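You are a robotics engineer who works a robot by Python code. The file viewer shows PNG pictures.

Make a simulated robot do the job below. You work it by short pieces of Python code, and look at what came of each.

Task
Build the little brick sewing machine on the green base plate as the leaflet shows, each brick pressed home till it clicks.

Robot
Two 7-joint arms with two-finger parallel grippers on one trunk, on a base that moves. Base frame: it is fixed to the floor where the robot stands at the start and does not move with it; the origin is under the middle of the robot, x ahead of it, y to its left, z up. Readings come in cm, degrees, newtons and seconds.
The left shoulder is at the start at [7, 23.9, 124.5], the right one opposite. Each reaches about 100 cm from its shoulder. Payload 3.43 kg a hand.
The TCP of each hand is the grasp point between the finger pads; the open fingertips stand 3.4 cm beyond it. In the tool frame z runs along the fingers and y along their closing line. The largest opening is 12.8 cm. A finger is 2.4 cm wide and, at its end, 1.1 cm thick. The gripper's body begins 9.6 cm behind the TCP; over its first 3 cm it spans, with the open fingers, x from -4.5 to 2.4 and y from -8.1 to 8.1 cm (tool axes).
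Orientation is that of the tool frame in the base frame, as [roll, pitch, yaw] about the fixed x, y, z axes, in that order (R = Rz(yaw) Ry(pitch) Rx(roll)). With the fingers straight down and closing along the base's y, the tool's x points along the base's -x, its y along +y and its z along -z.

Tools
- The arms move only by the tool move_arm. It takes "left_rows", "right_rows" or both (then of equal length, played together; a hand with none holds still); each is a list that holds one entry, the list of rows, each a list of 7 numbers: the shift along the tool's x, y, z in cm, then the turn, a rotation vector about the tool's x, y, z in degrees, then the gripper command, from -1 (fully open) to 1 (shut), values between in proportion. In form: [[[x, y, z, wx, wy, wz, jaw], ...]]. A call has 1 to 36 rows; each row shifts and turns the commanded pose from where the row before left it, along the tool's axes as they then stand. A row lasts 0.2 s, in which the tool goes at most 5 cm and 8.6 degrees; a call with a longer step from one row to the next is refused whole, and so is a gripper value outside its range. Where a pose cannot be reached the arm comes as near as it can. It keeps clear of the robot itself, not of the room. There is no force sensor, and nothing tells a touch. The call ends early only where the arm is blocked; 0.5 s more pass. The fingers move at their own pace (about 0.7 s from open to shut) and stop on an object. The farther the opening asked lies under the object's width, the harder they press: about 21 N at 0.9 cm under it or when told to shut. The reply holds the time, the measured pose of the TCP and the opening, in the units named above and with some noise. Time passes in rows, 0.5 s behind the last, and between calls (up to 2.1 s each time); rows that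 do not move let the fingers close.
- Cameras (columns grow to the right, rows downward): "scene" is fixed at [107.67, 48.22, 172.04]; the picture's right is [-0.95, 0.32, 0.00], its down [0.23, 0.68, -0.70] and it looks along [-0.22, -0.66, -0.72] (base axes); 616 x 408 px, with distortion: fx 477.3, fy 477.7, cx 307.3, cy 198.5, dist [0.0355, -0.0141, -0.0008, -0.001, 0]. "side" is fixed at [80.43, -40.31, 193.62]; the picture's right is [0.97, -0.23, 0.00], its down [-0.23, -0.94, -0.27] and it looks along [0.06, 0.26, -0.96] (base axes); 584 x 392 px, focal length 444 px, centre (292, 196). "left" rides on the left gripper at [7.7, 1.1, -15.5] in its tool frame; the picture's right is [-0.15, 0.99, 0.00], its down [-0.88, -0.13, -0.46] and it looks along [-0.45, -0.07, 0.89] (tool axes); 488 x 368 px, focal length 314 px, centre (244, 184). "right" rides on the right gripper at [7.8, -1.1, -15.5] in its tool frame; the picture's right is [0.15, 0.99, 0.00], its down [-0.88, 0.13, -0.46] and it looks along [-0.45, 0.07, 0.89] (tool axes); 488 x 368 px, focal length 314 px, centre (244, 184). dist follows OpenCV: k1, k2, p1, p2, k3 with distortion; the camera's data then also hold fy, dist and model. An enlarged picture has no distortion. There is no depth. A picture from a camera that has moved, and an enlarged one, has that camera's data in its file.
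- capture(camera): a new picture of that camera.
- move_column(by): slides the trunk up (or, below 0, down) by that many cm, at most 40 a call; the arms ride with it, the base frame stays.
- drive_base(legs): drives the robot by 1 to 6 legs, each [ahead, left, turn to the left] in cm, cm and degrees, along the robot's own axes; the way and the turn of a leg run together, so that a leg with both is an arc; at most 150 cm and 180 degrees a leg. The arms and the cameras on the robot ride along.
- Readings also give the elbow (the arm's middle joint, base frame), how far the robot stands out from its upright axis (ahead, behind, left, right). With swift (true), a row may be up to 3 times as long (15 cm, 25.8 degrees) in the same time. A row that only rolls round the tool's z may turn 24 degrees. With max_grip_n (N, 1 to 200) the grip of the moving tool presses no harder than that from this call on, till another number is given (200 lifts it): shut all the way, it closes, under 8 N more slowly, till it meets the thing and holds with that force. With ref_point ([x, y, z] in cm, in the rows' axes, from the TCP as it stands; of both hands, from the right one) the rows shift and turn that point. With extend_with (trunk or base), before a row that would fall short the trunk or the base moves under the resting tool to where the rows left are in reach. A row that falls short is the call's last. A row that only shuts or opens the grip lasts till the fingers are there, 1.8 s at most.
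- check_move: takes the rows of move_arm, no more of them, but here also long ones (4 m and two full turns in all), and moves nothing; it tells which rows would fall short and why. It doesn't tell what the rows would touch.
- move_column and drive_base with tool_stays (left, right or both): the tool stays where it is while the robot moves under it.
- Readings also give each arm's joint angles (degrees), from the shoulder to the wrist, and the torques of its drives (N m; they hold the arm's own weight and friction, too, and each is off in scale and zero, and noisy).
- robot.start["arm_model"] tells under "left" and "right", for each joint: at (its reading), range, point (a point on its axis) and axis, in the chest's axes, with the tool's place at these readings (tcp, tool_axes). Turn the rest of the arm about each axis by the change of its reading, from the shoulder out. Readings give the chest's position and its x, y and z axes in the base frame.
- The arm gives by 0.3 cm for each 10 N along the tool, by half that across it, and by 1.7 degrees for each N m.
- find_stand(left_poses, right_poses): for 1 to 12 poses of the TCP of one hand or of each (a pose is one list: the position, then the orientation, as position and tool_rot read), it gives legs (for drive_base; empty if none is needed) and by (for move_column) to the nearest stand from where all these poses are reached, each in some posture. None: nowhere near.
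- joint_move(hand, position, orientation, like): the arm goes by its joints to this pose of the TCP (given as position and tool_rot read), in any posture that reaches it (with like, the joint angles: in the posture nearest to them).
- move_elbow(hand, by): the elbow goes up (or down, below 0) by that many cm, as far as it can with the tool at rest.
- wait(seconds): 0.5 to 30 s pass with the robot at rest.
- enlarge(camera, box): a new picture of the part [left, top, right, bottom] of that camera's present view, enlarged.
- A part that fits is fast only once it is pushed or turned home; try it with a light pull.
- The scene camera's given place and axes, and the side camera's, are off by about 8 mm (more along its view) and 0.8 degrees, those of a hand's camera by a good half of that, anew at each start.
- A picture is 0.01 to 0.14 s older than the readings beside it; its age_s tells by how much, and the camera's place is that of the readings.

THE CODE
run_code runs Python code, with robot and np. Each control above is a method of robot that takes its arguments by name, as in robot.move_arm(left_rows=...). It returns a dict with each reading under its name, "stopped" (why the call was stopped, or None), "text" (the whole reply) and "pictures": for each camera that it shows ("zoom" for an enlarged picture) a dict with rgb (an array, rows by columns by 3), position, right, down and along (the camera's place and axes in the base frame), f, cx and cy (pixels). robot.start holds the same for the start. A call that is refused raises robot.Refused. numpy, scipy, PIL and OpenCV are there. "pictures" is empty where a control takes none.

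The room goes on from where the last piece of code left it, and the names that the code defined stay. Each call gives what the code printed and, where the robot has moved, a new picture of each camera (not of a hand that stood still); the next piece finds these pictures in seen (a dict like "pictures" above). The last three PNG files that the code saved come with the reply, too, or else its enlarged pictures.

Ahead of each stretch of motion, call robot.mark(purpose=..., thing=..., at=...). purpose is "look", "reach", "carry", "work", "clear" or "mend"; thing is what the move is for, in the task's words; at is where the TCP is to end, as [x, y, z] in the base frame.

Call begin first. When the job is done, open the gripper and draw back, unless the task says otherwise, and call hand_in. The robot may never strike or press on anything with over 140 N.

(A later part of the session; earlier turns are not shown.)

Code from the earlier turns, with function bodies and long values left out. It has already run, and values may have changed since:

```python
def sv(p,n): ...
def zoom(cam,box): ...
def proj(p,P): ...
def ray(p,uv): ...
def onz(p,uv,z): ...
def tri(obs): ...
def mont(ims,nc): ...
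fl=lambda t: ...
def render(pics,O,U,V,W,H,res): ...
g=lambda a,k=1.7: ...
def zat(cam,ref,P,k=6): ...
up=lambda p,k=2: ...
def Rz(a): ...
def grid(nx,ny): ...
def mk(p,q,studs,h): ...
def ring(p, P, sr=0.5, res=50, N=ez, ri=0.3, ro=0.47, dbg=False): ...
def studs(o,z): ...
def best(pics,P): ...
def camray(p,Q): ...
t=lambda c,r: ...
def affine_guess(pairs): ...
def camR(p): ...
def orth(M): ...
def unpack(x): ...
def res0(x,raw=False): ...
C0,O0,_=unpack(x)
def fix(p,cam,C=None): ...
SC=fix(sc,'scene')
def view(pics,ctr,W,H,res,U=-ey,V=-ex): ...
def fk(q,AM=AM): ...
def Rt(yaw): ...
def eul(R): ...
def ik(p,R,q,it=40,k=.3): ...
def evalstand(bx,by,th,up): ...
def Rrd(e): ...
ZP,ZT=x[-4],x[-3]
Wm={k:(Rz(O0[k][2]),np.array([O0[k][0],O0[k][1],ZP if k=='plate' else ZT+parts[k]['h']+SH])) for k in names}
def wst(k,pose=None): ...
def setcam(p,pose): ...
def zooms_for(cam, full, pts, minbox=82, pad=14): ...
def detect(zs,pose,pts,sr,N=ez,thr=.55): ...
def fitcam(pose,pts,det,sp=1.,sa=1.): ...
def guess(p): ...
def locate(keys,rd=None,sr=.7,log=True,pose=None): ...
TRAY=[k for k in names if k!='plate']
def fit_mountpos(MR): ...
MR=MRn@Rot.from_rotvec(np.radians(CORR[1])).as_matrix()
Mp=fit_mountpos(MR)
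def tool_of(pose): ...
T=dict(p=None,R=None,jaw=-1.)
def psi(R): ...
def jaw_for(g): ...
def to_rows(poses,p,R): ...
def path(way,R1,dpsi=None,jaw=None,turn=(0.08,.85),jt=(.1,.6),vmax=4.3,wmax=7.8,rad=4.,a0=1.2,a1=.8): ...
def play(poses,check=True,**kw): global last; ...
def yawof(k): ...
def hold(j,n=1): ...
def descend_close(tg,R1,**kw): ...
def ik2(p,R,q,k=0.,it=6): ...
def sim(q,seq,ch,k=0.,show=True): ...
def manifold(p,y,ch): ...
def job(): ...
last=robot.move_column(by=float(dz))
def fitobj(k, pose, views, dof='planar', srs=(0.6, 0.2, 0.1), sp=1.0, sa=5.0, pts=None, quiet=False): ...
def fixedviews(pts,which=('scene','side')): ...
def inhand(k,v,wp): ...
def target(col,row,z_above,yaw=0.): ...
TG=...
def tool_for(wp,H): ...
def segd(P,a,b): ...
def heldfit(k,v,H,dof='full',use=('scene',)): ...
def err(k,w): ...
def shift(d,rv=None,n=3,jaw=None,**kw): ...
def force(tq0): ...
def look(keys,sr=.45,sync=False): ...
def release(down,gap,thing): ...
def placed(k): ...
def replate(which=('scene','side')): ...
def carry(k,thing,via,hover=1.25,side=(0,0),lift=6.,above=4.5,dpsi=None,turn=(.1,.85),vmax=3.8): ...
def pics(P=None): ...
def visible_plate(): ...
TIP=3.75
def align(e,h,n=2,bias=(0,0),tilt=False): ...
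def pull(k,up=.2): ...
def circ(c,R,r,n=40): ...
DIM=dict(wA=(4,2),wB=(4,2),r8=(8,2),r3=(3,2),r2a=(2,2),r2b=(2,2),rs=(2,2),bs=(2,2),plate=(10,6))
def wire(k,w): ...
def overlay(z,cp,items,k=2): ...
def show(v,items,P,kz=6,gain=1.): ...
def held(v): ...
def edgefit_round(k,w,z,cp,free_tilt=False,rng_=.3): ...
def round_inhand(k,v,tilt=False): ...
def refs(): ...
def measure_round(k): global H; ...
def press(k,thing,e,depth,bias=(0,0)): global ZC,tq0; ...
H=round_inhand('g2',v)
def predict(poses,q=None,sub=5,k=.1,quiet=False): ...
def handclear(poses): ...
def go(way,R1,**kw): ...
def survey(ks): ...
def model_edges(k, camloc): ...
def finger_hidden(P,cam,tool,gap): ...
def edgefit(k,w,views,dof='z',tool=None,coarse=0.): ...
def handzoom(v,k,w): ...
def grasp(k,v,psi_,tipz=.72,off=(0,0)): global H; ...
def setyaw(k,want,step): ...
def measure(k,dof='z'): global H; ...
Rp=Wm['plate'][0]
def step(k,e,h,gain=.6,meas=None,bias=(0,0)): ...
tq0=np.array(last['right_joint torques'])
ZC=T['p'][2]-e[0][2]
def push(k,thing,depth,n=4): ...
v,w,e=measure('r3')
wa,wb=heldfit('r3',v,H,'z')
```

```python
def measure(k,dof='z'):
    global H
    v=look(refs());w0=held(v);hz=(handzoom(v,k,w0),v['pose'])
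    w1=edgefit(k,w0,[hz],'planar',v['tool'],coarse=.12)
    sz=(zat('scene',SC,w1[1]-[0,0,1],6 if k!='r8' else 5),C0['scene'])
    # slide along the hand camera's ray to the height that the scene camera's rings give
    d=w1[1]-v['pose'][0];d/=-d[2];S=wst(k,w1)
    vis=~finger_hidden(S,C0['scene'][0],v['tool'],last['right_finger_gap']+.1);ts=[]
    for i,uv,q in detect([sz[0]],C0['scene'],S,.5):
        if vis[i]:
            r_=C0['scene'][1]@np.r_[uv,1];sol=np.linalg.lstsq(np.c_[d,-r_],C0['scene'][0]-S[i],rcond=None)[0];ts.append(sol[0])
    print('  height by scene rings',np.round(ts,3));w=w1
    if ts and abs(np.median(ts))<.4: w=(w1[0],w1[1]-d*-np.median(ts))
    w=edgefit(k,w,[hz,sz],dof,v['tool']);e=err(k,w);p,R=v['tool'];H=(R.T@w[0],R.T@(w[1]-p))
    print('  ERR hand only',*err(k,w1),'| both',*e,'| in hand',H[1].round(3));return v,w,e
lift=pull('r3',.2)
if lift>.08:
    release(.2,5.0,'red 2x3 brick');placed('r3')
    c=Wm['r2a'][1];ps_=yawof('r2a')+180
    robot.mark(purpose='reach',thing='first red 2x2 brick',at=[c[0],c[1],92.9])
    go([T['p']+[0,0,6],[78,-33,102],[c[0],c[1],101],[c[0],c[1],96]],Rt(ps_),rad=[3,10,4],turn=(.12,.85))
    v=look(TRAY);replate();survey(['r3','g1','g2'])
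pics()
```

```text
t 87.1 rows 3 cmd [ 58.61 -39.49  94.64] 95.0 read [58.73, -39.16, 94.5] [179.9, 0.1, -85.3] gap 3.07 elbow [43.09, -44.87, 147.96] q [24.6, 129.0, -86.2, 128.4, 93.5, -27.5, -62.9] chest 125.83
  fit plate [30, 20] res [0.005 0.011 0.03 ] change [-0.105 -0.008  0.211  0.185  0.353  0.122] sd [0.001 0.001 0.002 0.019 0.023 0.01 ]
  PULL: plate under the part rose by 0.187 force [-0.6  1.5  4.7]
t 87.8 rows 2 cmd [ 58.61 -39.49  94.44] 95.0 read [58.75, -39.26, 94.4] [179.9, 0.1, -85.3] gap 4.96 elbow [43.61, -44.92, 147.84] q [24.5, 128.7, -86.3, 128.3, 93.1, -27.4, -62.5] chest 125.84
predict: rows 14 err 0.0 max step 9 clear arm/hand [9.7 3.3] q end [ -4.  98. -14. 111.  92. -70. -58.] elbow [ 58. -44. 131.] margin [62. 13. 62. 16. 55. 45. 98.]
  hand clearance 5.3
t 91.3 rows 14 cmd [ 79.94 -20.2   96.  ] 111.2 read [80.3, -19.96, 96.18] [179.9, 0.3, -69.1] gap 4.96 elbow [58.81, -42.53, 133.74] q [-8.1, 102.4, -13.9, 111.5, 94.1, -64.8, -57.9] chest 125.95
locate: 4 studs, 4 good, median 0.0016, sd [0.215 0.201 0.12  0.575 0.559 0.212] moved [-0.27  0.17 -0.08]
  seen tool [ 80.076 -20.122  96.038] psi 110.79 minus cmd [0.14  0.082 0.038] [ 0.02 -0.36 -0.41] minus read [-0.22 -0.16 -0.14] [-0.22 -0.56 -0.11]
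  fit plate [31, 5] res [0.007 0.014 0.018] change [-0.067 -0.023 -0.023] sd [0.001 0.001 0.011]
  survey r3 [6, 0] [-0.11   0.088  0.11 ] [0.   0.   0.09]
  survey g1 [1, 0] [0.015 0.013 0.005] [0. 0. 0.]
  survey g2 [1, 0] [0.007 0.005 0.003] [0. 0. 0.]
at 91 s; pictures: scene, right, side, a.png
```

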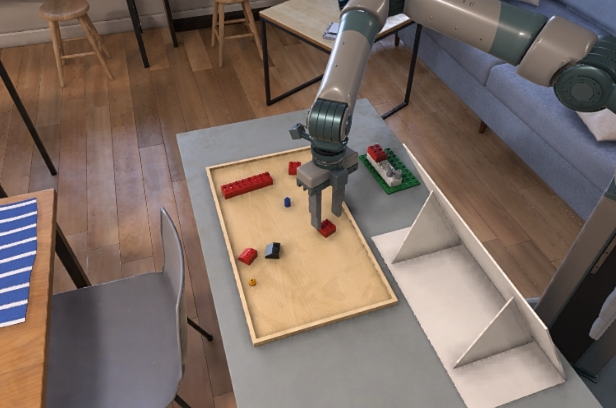

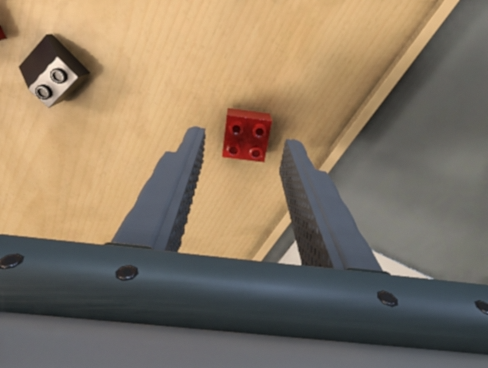

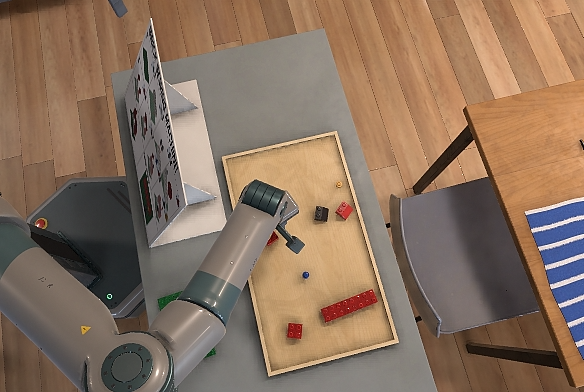

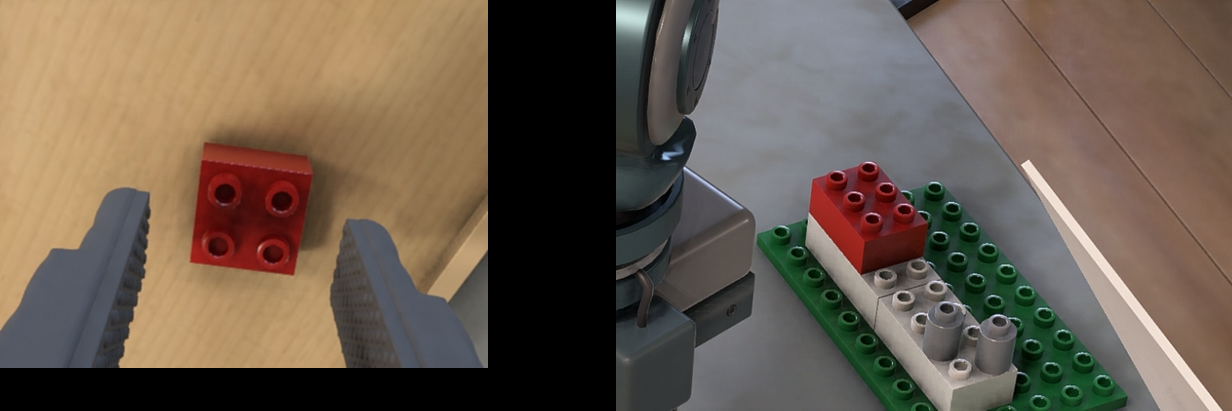

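```python
v=grasp('r2a',v,ps_)
assert abs(last['right_finger_gap']-3.06)<.12
setyaw('r2a',95,90)
carry('r2a','first red 2x2 brick',[[75,-31,101.5]],hover=1.0,lift=7,above=4.)
v,w,e=measure('r2a')
show(v,[('r2a',w),('g1',Wm['g1']),('g2',Wm['g2'])],w[1]-[0,0,1.8],kz=3,gain=1.2)
```

```text
t 94.2 rows 5 cmd [ 79.94 -20.2   92.9 ] 111.2 read [79.86, -20.15, 92.97] [180.0, 0.2, -69.1] gap 3.06 elbow [59.12, -42.81, 131.48] q [-11.8, 99.2, -12.2, 111.1, 90.0, -64.1, -56.7] chest 125.95
  no look ValueError('operands could not be broadcast together with sh
  edgefit r2a [-0.073  0.129 -0.512] score [0.627] [435]
  in hand [-0.139  0.022  2.1  ] [-180.      0.2     0.21]
r2a (1.5, 1.5, 5.76, 0)
predict: rows 14 err 0.0 max step 11 clear arm/hand [9.1 3.3] q end [ 21. 130. -74. 140.  83. -34. -41.] elbow [ 45. -44. 149.] margin [ 54.  13.  73.   4.  58.  50. 107.]
  hand clearance 5.3
t 98.1 rows 14 cmd [ 57.97 -30.84  97.59] 95.0 read [57.96, -30.71, 97.49] [179.9, 0.3, -84.9] gap 3.05 elbow [44.61, -43.33, 149.95] q [20.7, 130.4, -74.1, 140.3, 83.4, -32.5, -41.9] chest 125.83
locate: 33 studs, 29 good, median 0.0077, sd [0.019 0.02  0.012 0.05  0.042 0.025] moved [ 0.03 -0.11 -0.  ]
  seen tool [ 57.793 -31.077  97.509] psi 95.17 minus cmd [-0.172 -0.238 -0.079] [0.4  0.39 0.19] minus read [-0.17 -0.37  0.02] [0.11 0.27 0.07]
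  edgefit r2a [ 0.002 -0.008  0.134] score [0.609] [402]
  height by scene rings [-0.035 -0.061 -0.064]
  edgefit r2a [ 0.002 -0.001 -0.001 -0.056] score [0.593 0.684] [402, 293]
  ERR hand only [ 0.222 -0.204  0.922] [-0.36  0.23  0.32] | both [ 0.25  -0.197  0.982] [-0.36  0.23  0.27] | in hand [-0.103  0.015  2.04 ]
at 98 s; pictures: scene, right, side, a.png
```

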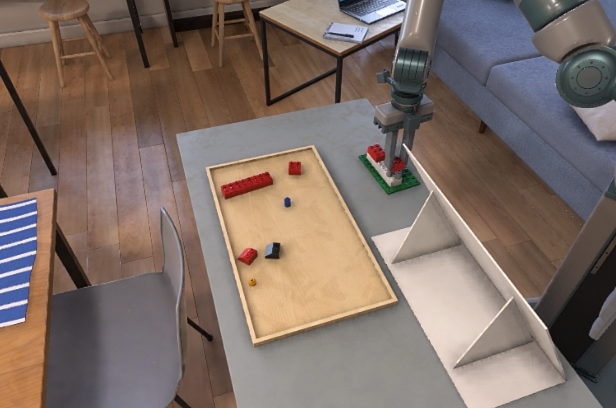

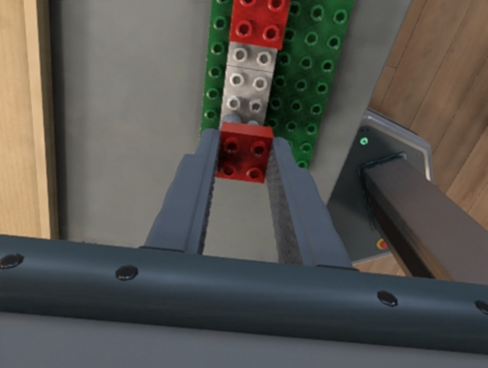

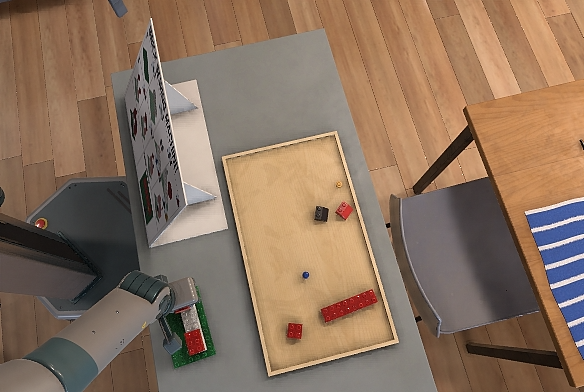

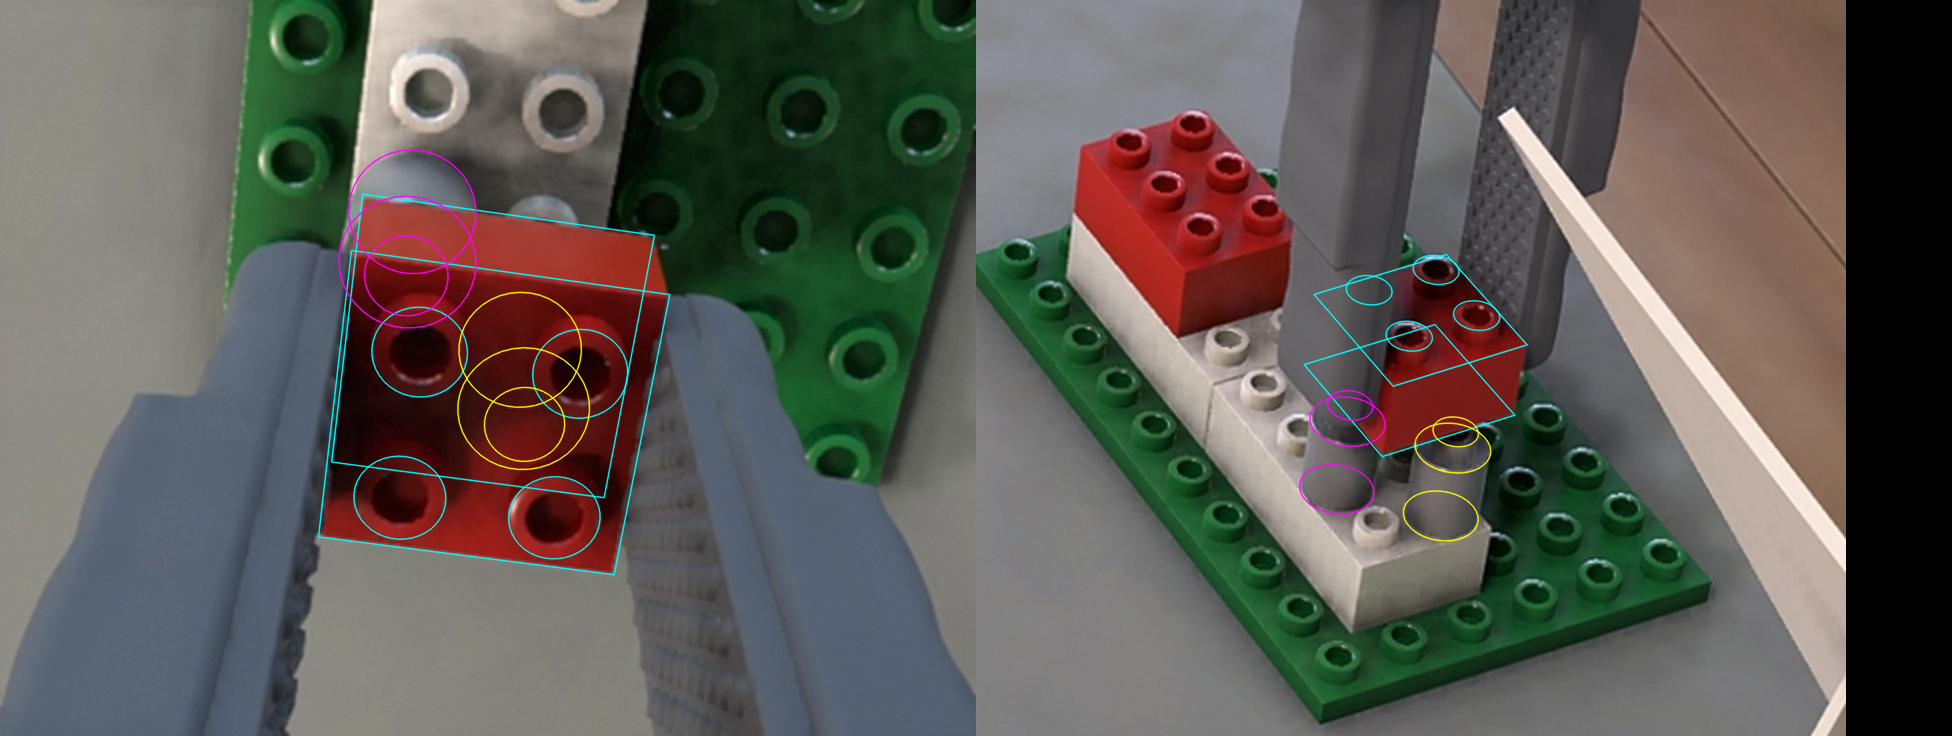

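```python
v,w,e=step('r2a',e,.56,gain=.95)
show(v,[('r2a',w),('g1',Wm['g1']),('g2',Wm['g2'])],w[1]-[0,0,1.8],kz=3,gain=1.2)
```

```text
step [ 0.167  0.252 -0.422]
t 98.9 rows 2 cmd [ 58.13 -30.59  97.17] 94.8 read [58.1, -30.58, 97.03] [180.0, 0.2, -85.3] gap 3.05 elbow [44.84, -43.39, 149.32] q [20.8, 129.5, -73.9, 140.5, 81.5, -32.9, -39.4] chest 125.83
locate: 33 studs, 28 good, median 0.0075, sd [0.019 0.017 0.012 0.044 0.042 0.026] moved [0.03 0.03 0.06]
  seen tool [ 57.965 -30.817  97.098] psi 94.73 minus cmd [-0.167 -0.23  -0.068] [ 0.25  0.17 -0.09] minus read [-0.14 -0.24  0.07] [0.06 0.15 0.03]
  edgefit r2a [-0.     0.002  0.002] score [0.596] [402]
  height by scene rings [ 0.014 -0.018 -0.019]
  edgefit r2a [ 0.001 -0.    -0.003 -0.046] score [0.591 0.671] [402, 292]
  ERR hand only [0.009 0.004 0.57 ] [-0.15  0.07 -0.17] | both [0.017 0.006 0.584] [-0.15  0.07 -0.21] | in hand [-0.097  0.013  2.026]
at 99 s; pictures: scene, right, side, a.png
```

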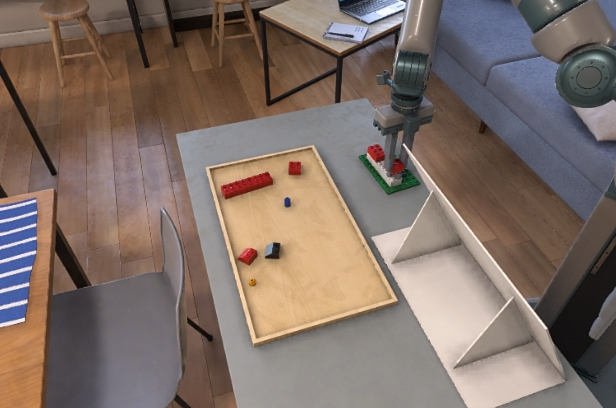

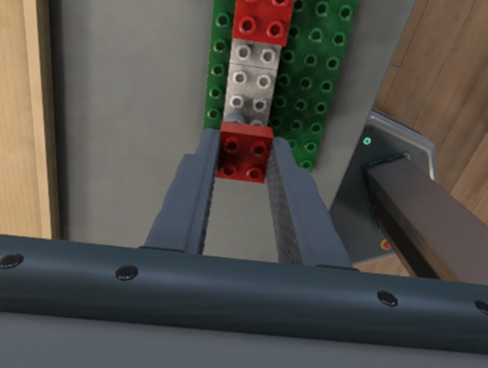

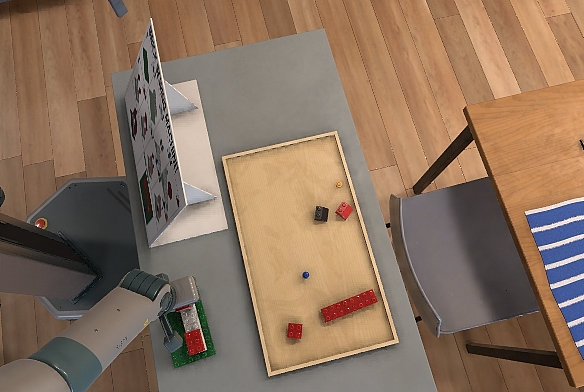

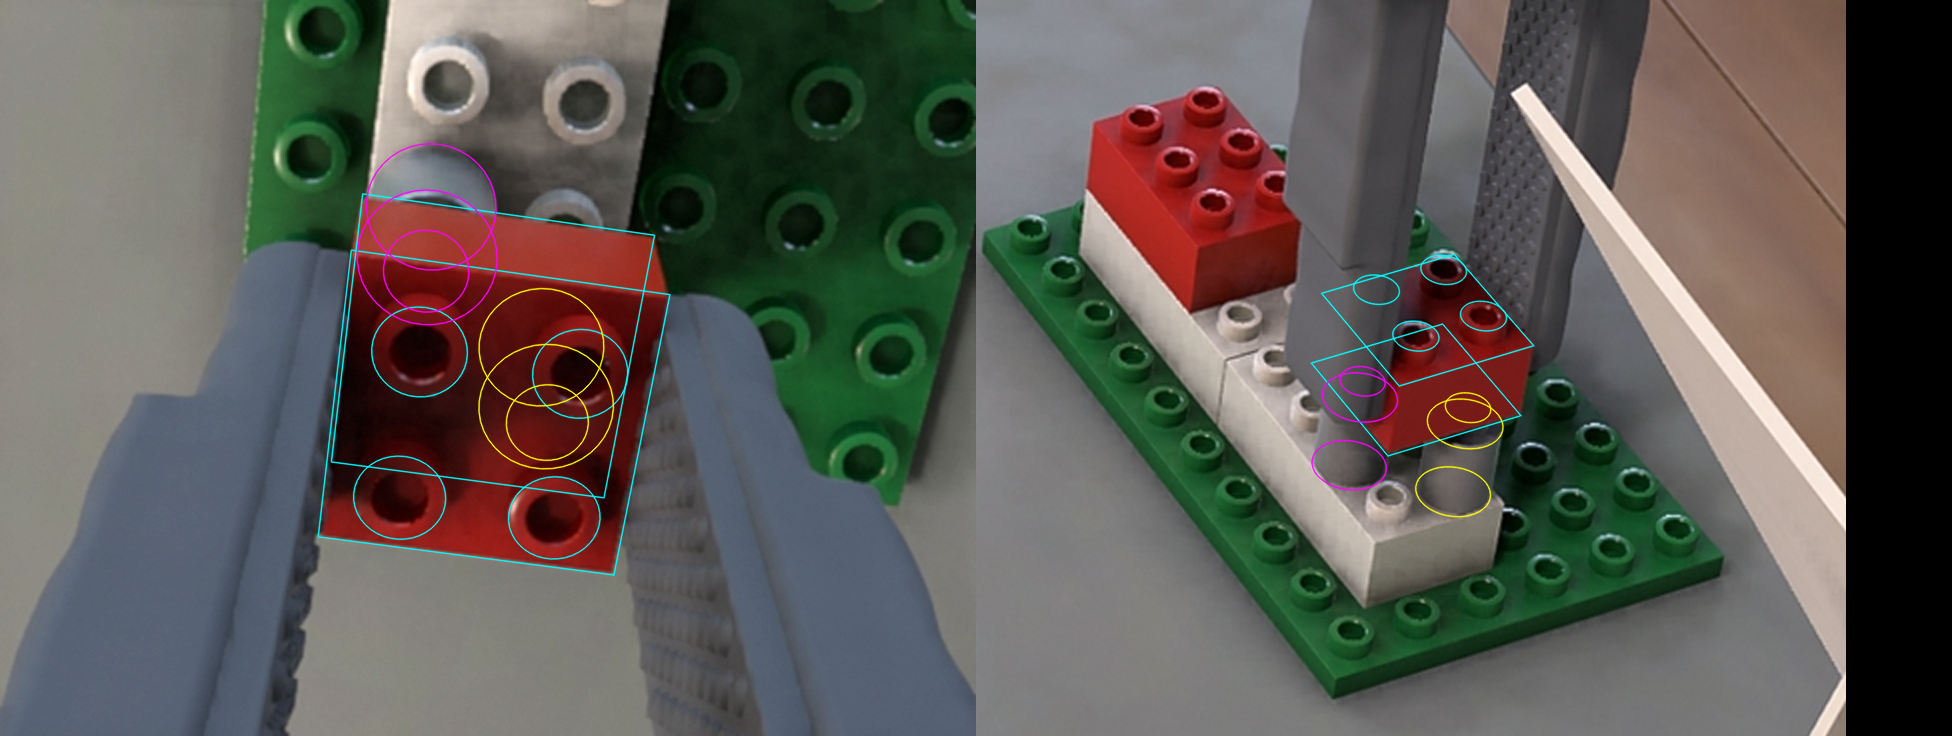

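```python
def enter(k,thing,e,h=.18,gain=.5,meas=None,bias=(0,0)):
    global tq0,ZC
    tp,_=tool_for(target(*TG[k]),H);robot.mark(purpose='work',thing=thing,at=[*map(float,tp)])
    tq0=np.array(last['right_joint torques']);ZC=T['p'][2]-e[0][2];Rp=Wm['plate'][0]
    d=Rp@[gain*(bias[0]-e[0][0]),gain*(bias[1]-e[0][1]),0];p0=T['p'].copy();dz=h-e[0][2]
    play([(p0+d+[0,0,dz*.25],T['R'],1.),(p0+d+[0,0,dz],T['R'],1.)]);print('  force',force(tq0))
    return (meas or measure)(k)
v,w,e=enter('r2a','first red 2x2 brick',e)
if e[0][2]<.385 and np.abs(e[0][:2]).max()<.06:
    push('r2a','first red 2x2 brick',.8);v,w,e=measure('r2a')
show(v,[('r2a',target(*TG['r2a'])),('g1',Wm['g1']),('g2',Wm['g2'])],w[1]-[0,0,1.8],kz=3,gain=1.2)
```

```text
t 99.6 rows 2 cmd [ 58.13 -30.58  96.76] 94.8 read [57.87, -30.38, 96.79] [179.9, 0.2, -85.2] gap 3.05 elbow [44.92, -44.0, 149.14] q [20.8, 129.0, -74.1, 140.4, 80.7, -33.0, -38.7] chest 125.84
  force [ 0.5  0.7 -4.2]
locate: 33 studs, 28 good, median 0.0080, sd [0.019 0.017 0.012 0.045 0.043 0.026] moved [ 0.23 -0.16  0.04]
  seen tool [ 57.962 -30.804  96.838] psi 94.78 minus cmd [-0.166 -0.225  0.076] [ 0.26  0.19 -0.04] minus read [ 0.09 -0.42  0.05] [ 0.07  0.07 -0.02]
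  edgefit r2a [-0.003  0.     0.069] score [0.593] [402]
  height by scene rings [0.048 0.024 0.024]
  edgefit r2a [-0.002 -0.001  0.005 -0.005] score [0.597 0.658] [402, 295]
  ERR hand only [0.004 0.001 0.325] [-0.16  0.07 -0.1 ] | both [-0.006 -0.003  0.306] [-0.16  0.07 -0.1 ] | in hand [-0.107  0.019  2.045]
t 100.7 rows 4 cmd [ 58.13 -30.58  95.78] 94.8 read [58.04, -30.34, 96.53] [180.0, 0.1, -85.3] gap 3.06 elbow [45.38, -43.87, 148.6] q [20.7, 128.3, -74.3, 140.1, 79.7, -33.0, -37.9] chest 125.74
  force [ -1.6   4.1 -21.6]
locate: 32 studs, 28 good, median 0.0088, sd [0.019 0.017 0.012 0.045 0.043 0.027] moved [ 0.05 -0.19 -0.02]
  seen tool [ 57.951 -30.789  96.519] psi 94.73 minus cmd [-0.177 -0.211  0.738] [ 0.17  0.06 -0.09] minus read [-0.09 -0.45 -0.01] [0.07 0.05 0.03]
  edgefit r2a [ 0.002  0.011 -0.081] score [0.591] [402]
  height by scene rings [ 0.019  0.002 -0.001]
  edgefit r2a [-0.007  0.     0.003  0.02 ] score [0.587 0.67 ] [403, 295]
  ERR hand only [-0.029 -0.005 -0.013] [-0.04 -0.02 -0.24] | both [-0.03  -0.012 -0.012] [-0.04 -0.02 -0.22] | in hand [-0.119  0.024  2.044]
at 101 s; pictures: scene, right, side, a.png
```

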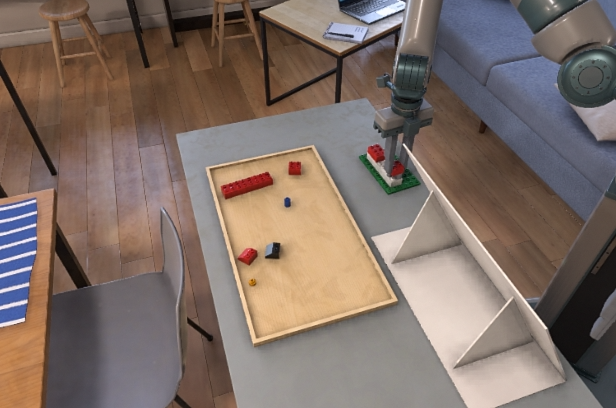

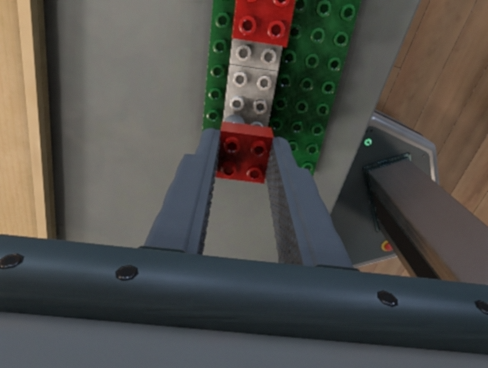

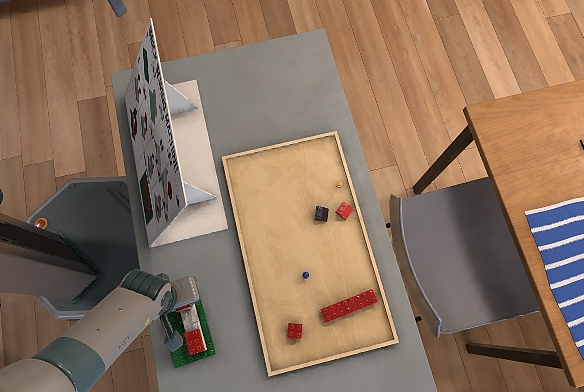

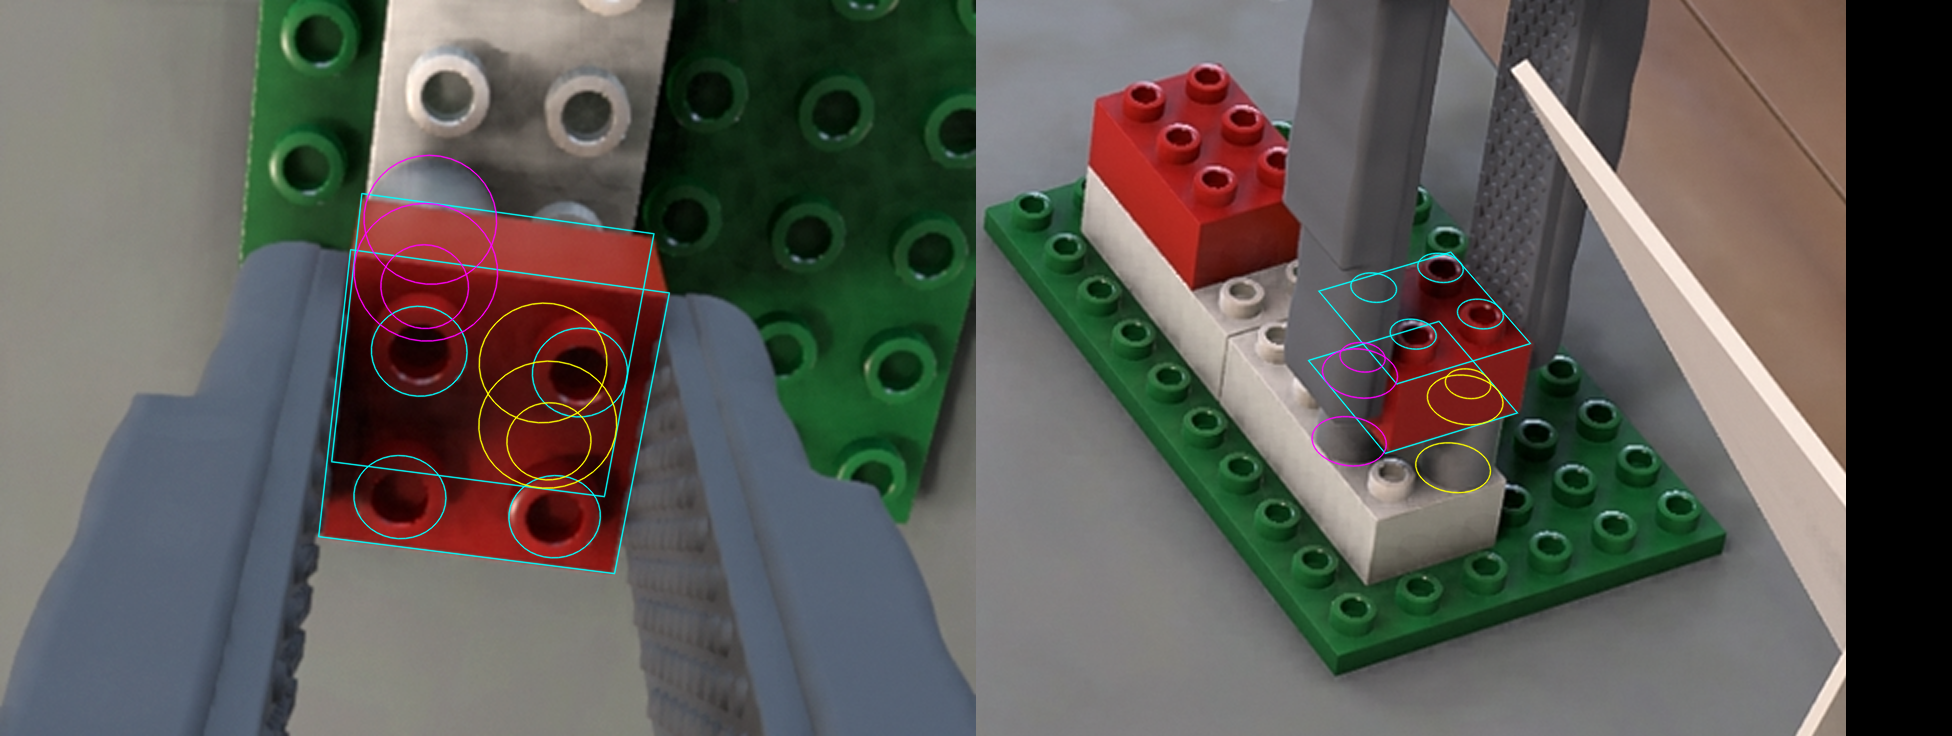

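```python
BIAS=np.array([-.17,-.22,-.06])
def grasp(k,v,psi_,tipz=.72,off=(0,0),zoff=0.):
    global H
    c=Wm[k][1];b_=v['tool'][0]-T['p'];b_[2]=np.clip(b_[2],-.12,.12)
    tgt=np.array([c[0]+off[0],c[1]+off[1],ZT+tipz+TIP])
    descend_close(tgt-b_,Rt(psi_))
    R_=Rrd(last['right_tool_rot']);p_=tgt;others=[j for j in TRAY if j!=k]
    try:
        v2=look(others)
        if v2['sd'][:3].max()<.09 and np.abs(v2['tool'][0]-p_).max()<.35: p_,R_=v2['tool']
        else: print('  look not used')
    except Exception as ex_: print('  no other parts in view')
    v2=dict(full=robot.capture(camera='right')['pictures']['right'],pose=(p_+R_@Mp,R_@MR),tool=(p_,R_))
    if k in DIM:
        w=edgefit(k,Wm[k],[(handzoom(v2,k,Wm[k]),v2['pose'])],'planar',v2['tool'],coarse=.28);H=(R_.T@w[0],R_.T@(w[1]-p_))
    else:
        H=(R_.T@Rz(psi(R_)-180),R_.T@(Wm[k][1]-p_));H[1][1]=.015;H=round_inhand(k,v2)
    print('  in hand',H[1].round(3),eul(H[0]).round(2));return v2
lift=pull('r2a',.2)
if lift>.08:
    release(.2,5.0,'first red 2x2 brick');placed('r2a')
    c=Wm['r2b'][1];ps_=yawof('r2b')+180
    robot.mark(purpose='reach',thing='second red 2x2 brick',at=[c[0],c[1],92.9])
    go([T['p']+[0,0,5],[c[0]-1,c[1],101.5],np.array([c[0],c[1],96])-BIAS*.3],Rt(ps_),rad=[2.5,4],turn=(.15,.85))
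    v=look(TRAY);replate();survey(['r3','r2a'])
pics()
```

```text
t 101.8 rows 3 cmd [ 58.13 -30.58  96.78] 94.8 read [58.06, -30.28, 96.64] [180.0, 0.3, -85.2] gap 3.05 elbow [45.49, -43.72, 149.03] q [20.6, 128.8, -74.0, 140.4, 80.5, -32.8, -38.5] chest 125.79
  fit plate [22, 19] res [0.006 0.013 0.029] change [ 0.077  0.166  0.129  0.266  0.153 -0.03 ] sd [0.001 0.001 0.002 0.026 0.028 0.011]
  PULL: plate under the part rose by 0.148 force [-2.3  0.5  4.4]
t 102.4 rows 2 cmd [ 58.13 -30.58  96.58] 94.8 read [58.29, -30.4, 96.5] [179.9, 0.3, -85.2] gap 4.96 elbow [45.34, -43.62, 148.66] q [20.5, 128.5, -74.1, 140.2, 80.3, -32.8, -38.3] chest 125.8
predict: rows 12 err 0.0 max step 10 clear arm/hand [13.4  7.3] q end [ 17. 111. -57.  91. 115. -53. -59.] elbow [ 53. -45. 139.] margin [ 83.  13.  74.   4.  46.  60. 113.]
  hand clearance 7.6
t 105.3 rows 12 cmd [ 80.66 -42.42  96.02] 70.8 read [80.56, -42.09, 95.78] [179.9, -0.1, -109.4] gap 4.96 elbow [53.05, -45.16, 139.29] q [15.9, 112.2, -57.5, 92.1, 115.5, -51.8, -58.5] chest 125.82
locate: 15 studs, 15 good, median 0.0033, sd [0.023 0.057 0.028 0.148 0.078 0.028] moved [ 0.11 -0.07  0.05]
  seen tool [ 80.517 -42.454  95.821] psi 70.57 minus cmd [-0.139 -0.032 -0.197] [-0.11  0.27 -0.2 ] minus read [-0.04 -0.36  0.04] [-0.05  0.14 -0.03]
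  fit plate [27, 31] res [0.006 0.013 0.025] change [ 0.093  0.149 -0.091] sd [0.001 0.001 0.008]
  survey r3 [6, 6] [-0.002  0.011  0.013] [0.   0.   0.12]
  survey r2a [4, 4] [-0.016  0.024  0.029] [0.   0.   0.01]
at 105 s; pictures: scene, right, side, a.png
```

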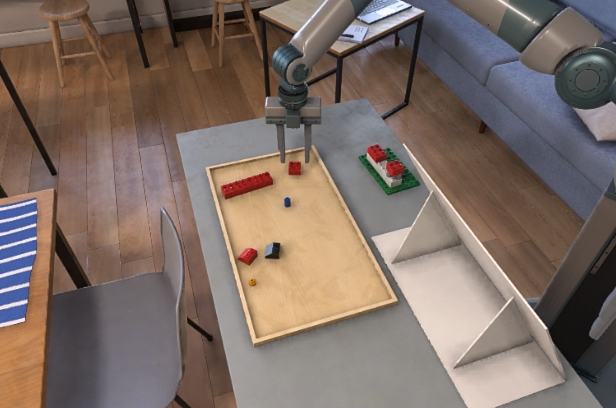

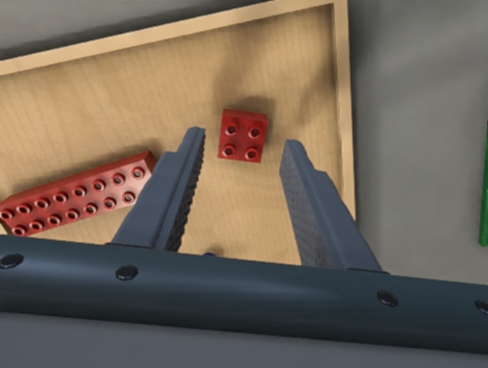

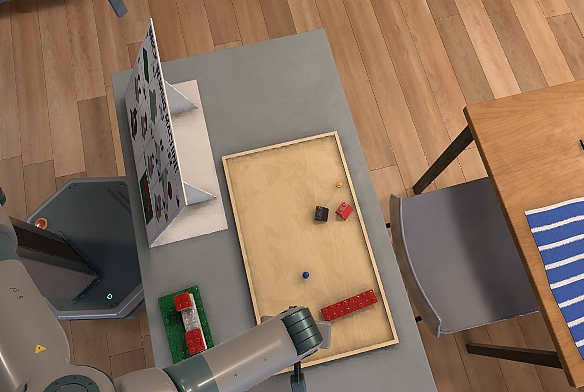

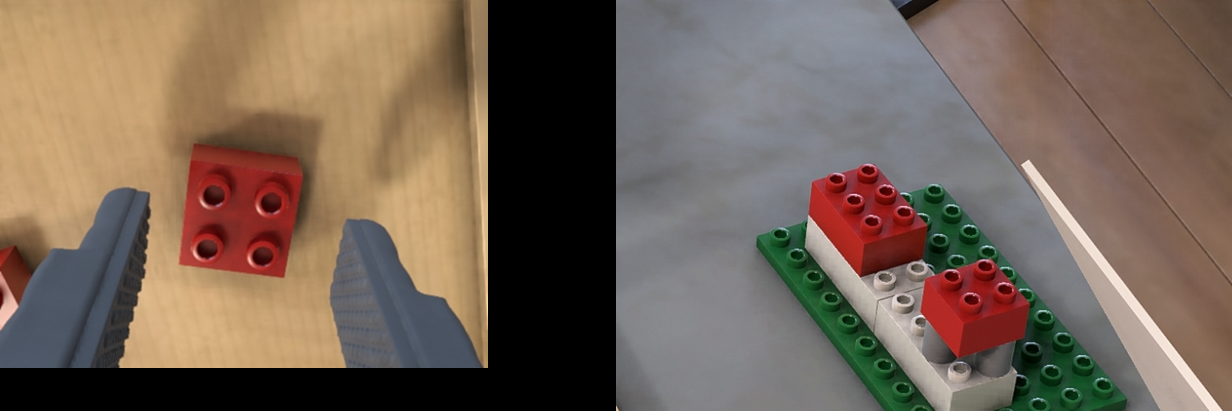

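```python
v=grasp('r2b',v,ps_)
assert abs(last['right_finger_gap']-3.06)<.12
setyaw('r2b',95,90)
BIAS=np.array([-.1,-.2,-.06])
carry('r2b','second red 2x2 brick',[],hover=1.0,lift=8,above=3.5)
v,w,e=measure('r2b')
v,w,e=step('r2b',e,.56,gain=.85)
show(v,[('r2b',w),('r3',Wm['r3'])],w[1]-[0,0,1.8],kz=3,gain=1.2)
```

```text
t 106.7 rows 4 cmd [ 80.74 -42.46  93.02] 70.8 read [80.71, -42.24, 92.94] [179.8, -0.1, -109.4] gap 3.05 elbow [53.8, -45.13, 137.3] q [15.1, 109.3, -58.4, 90.9, 113.8, -49.9, -57.9] chest 125.82
locate: 8 studs, 8 good, median 0.0012, sd [0.034 0.072 0.073 0.202 0.158 0.047] moved [ 0.08 -0.05 -0.13]
  seen tool [ 80.635 -42.534  92.827] psi 70.67 minus cmd [-0.109 -0.079 -0.196] [ 0.09  0.32 -0.09] minus read [-0.07 -0.29 -0.11] [0.11 0.1  0.07]
  edgefit r2b [0.015 0.002 0.203] score [0.578] [402]
  in hand [-0.042  0.019  2.024] [-179.67   -0.02   -0.3 ]
r2b (7.5, 1.5, 5.76, 0)
predict: rows 13 err 0.0 max step 7 clear arm/hand [21.4 16.7] q end [ 29. 132. -85. 128. 100. -33. -69.] elbow [ 41. -45. 149.] margin [82. 12. 62. 16. 47. 60. 97.]
  hand clearance 16.7
t 109.8 rows 13 cmd [ 58.95 -39.95  97.57] 94.4 read [58.92, -39.67, 97.44] [179.7, 0.3, -85.7] gap 3.05 elbow [41.42, -44.18, 150.0] q [26.2, 132.5, -84.7, 128.0, 101.6, -30.6, -70.2] chest 125.89
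locate: 24 studs, 23 good, median 0.0058, sd [0.034 0.017 0.016 0.042 0.076 0.028] moved [ 0.03 -0.16  0.07]
  seen tool [ 58.845 -40.102  97.518] psi 94.31 minus cmd [-0.102 -0.147 -0.054] [ 0.32  0.24 -0.07] minus read [-0.07 -0.43  0.08] [ 0.04 -0.08  0.01]
  edgefit r2b [-0.007  0.014 -0.072] score [0.607] [402]
  height by scene rings [-0.042 -0.061 -0.062]
  edgefit r2b [ 0.005 -0.001  0.002 -0.081] score [0.591 0.671] [402, 304]
  ERR hand only [-0.08   0.     1.007] [ 0.11  0.36 -0.15] | both [-0.052  0.009  1.069] [ 0.11  0.36 -0.23] | in hand [-0.028  0.016  1.962]
  step [-0.004 -0.045 -0.509]
t 110.6 rows 2 cmd [ 58.94 -40.    97.06] 94.5 read [58.94, -39.87, 96.98] [179.8, 0.4, -85.6] gap 3.05 elbow [41.51, -44.43, 149.65] q [26.0, 131.8, -85.1, 127.8, 100.6, -30.0, -69.5] chest 125.89
locate: 24 studs, 23 good, median 0.0053, sd [0.031 0.016 0.015 0.042 0.07  0.026] moved [0.02 0.02 0.03]
  seen tool [ 58.836 -40.148  96.998] psi 94.37 minus cmd [-0.108 -0.149 -0.065] [ 0.32  0.26 -0.16] minus read [-0.1  -0.28  0.02] [-0.07  0.03 -0.04]
  edgefit r2b [-0.003  0.002  0.241] score [0.562] [402]
  height by scene rings [ 0.013 -0.007 -0.004]
  edgefit r2b [ 0.002 -0.003 -0.011 -0.247] score [0.56  0.682] [402, 302]
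  ERR hand only [-0.008 -0.008  0.548] [0.09 0.36 0.07] | both [-0.003 -0.006  0.541] [ 0.09  0.36 -0.18] | in hand [-0.025  0.017  1.969]
at 111 s; pictures: scene, right, side, a.png
```

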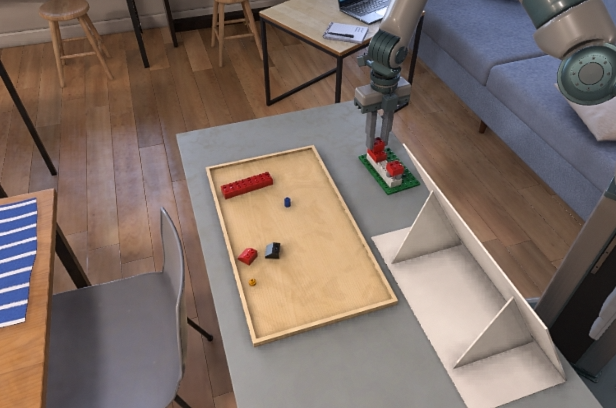

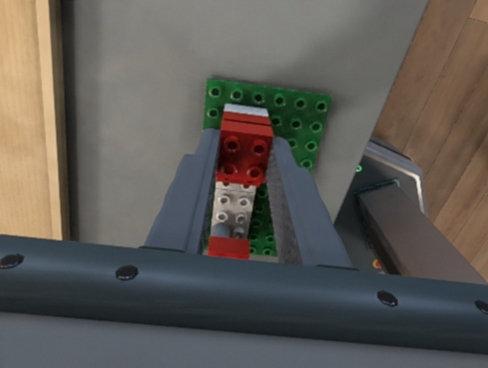

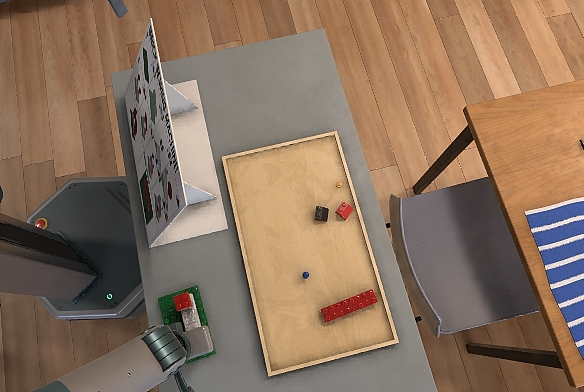

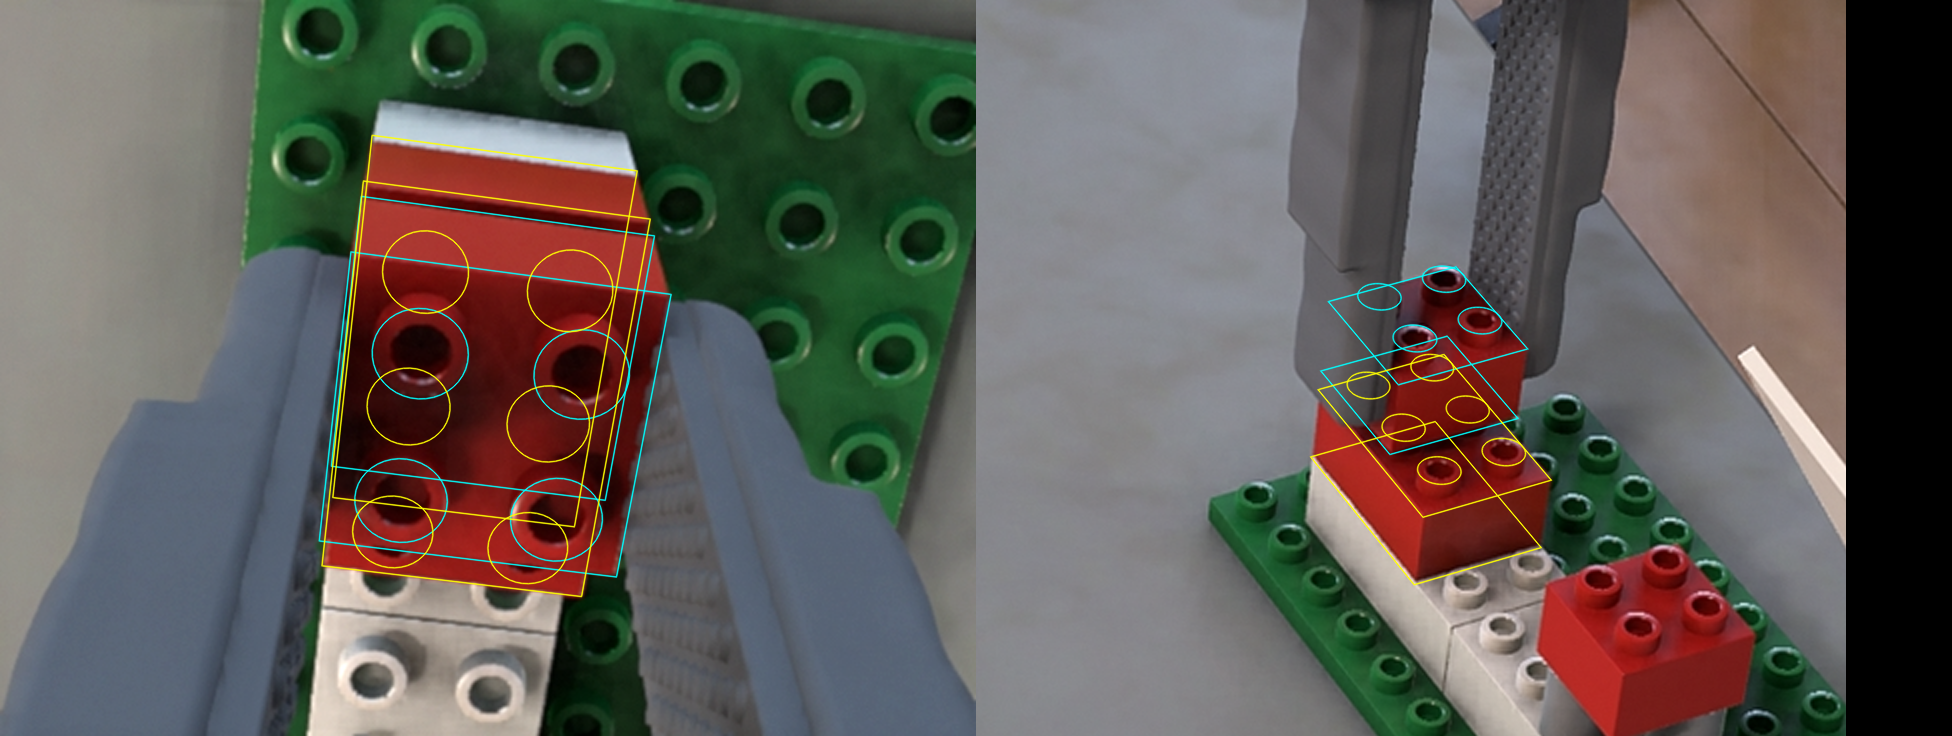

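```python
v,w,e=enter('r2b','second red 2x2 brick',e)
if e[0][2]<.385 and np.abs(e[0][:2]).max()<.06:
    push('r2b','second red 2x2 brick',.95);v,w,e=measure('r2b')
show(v,[('r2b',target(*TG['r2b']))],w[1]-[0,0,1.8],kz=3,gain=1.2)
```

```text
t 111.3 rows 2 cmd [ 58.95 -40.    96.7 ] 94.5 read [58.86, -39.72, 96.85] [179.8, 0.2, -85.6] gap 3.05 elbow [41.58, -44.47, 149.43] q [25.8, 131.6, -85.2, 127.8, 100.2, -29.8, -69.1] chest 125.9
  force [ 0.3 -0.1 -2.2]
locate: 23 studs, 22 good, median 0.0054, sd [0.045 0.019 0.015 0.047 0.104 0.028] moved [ 0.1  -0.18 -0.04]
  seen tool [ 58.826 -40.155  96.825] psi 94.44 minus cmd [-0.121 -0.154  0.123] [ 0.27  0.23 -0.08] minus read [-0.03 -0.43 -0.03] [0.09 0.02 0.04]
  edgefit r2b [-0.004  0.008  0.074] score [0.572] [402]
  height by scene rings [0.034 0.023 0.016]
  edgefit r2b [ 0.005 -0.006 -0.007 -0.077] score [0.583 0.658] [402, 305]
  ERR hand only [-0.004 -0.019  0.368] [ 0.12  0.31 -0.03] | both [-0.007 -0.016  0.338] [ 0.12  0.31 -0.11] | in hand [-0.037  0.018  1.999]
t 112.7 rows 4 cmd [ 58.95 -40.    95.57] 94.5 read [58.91, -39.74, 96.43] [-179.9, 0.0, -85.7] gap 3.06 elbow [42.31, -44.4, 149.28] q [25.3, 130.9, -85.4, 127.5, 98.7, -29.0, -67.7] chest 126.1
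  force [ -0.8   3.  -21.9]
locate: 24 studs, 22 good, median 0.0054, sd [0.031 0.015 0.014 0.038 0.071 0.026] moved [ 0.09 -0.07  0.04]
  seen tool [ 58.826 -40.123  96.46 ] psi 94.4 minus cmd [-0.121 -0.123  0.889] [-0.11  0.05 -0.12] minus read [-0.08 -0.38  0.03] [-0.11  0.15  0.1 ]
  edgefit r2b [0.005 0.004 0.06 ] score [0.553] [402]
  height by scene rings [-0.024 -0.039 -0.038]
  edgefit r2b [ 0.002  0.001 -0.004 -0.115] score [0.546 0.683] [429, 327]
  ERR hand only [-0.03  -0.004 -0.026] [ 0.27 -0.08 -0.08] | both [-0.015  0.     0.007] [ 0.27 -0.08 -0.19] | in hand [-0.026  0.008  1.965]
at 113 s; pictures: scene, right, side, a.png
```

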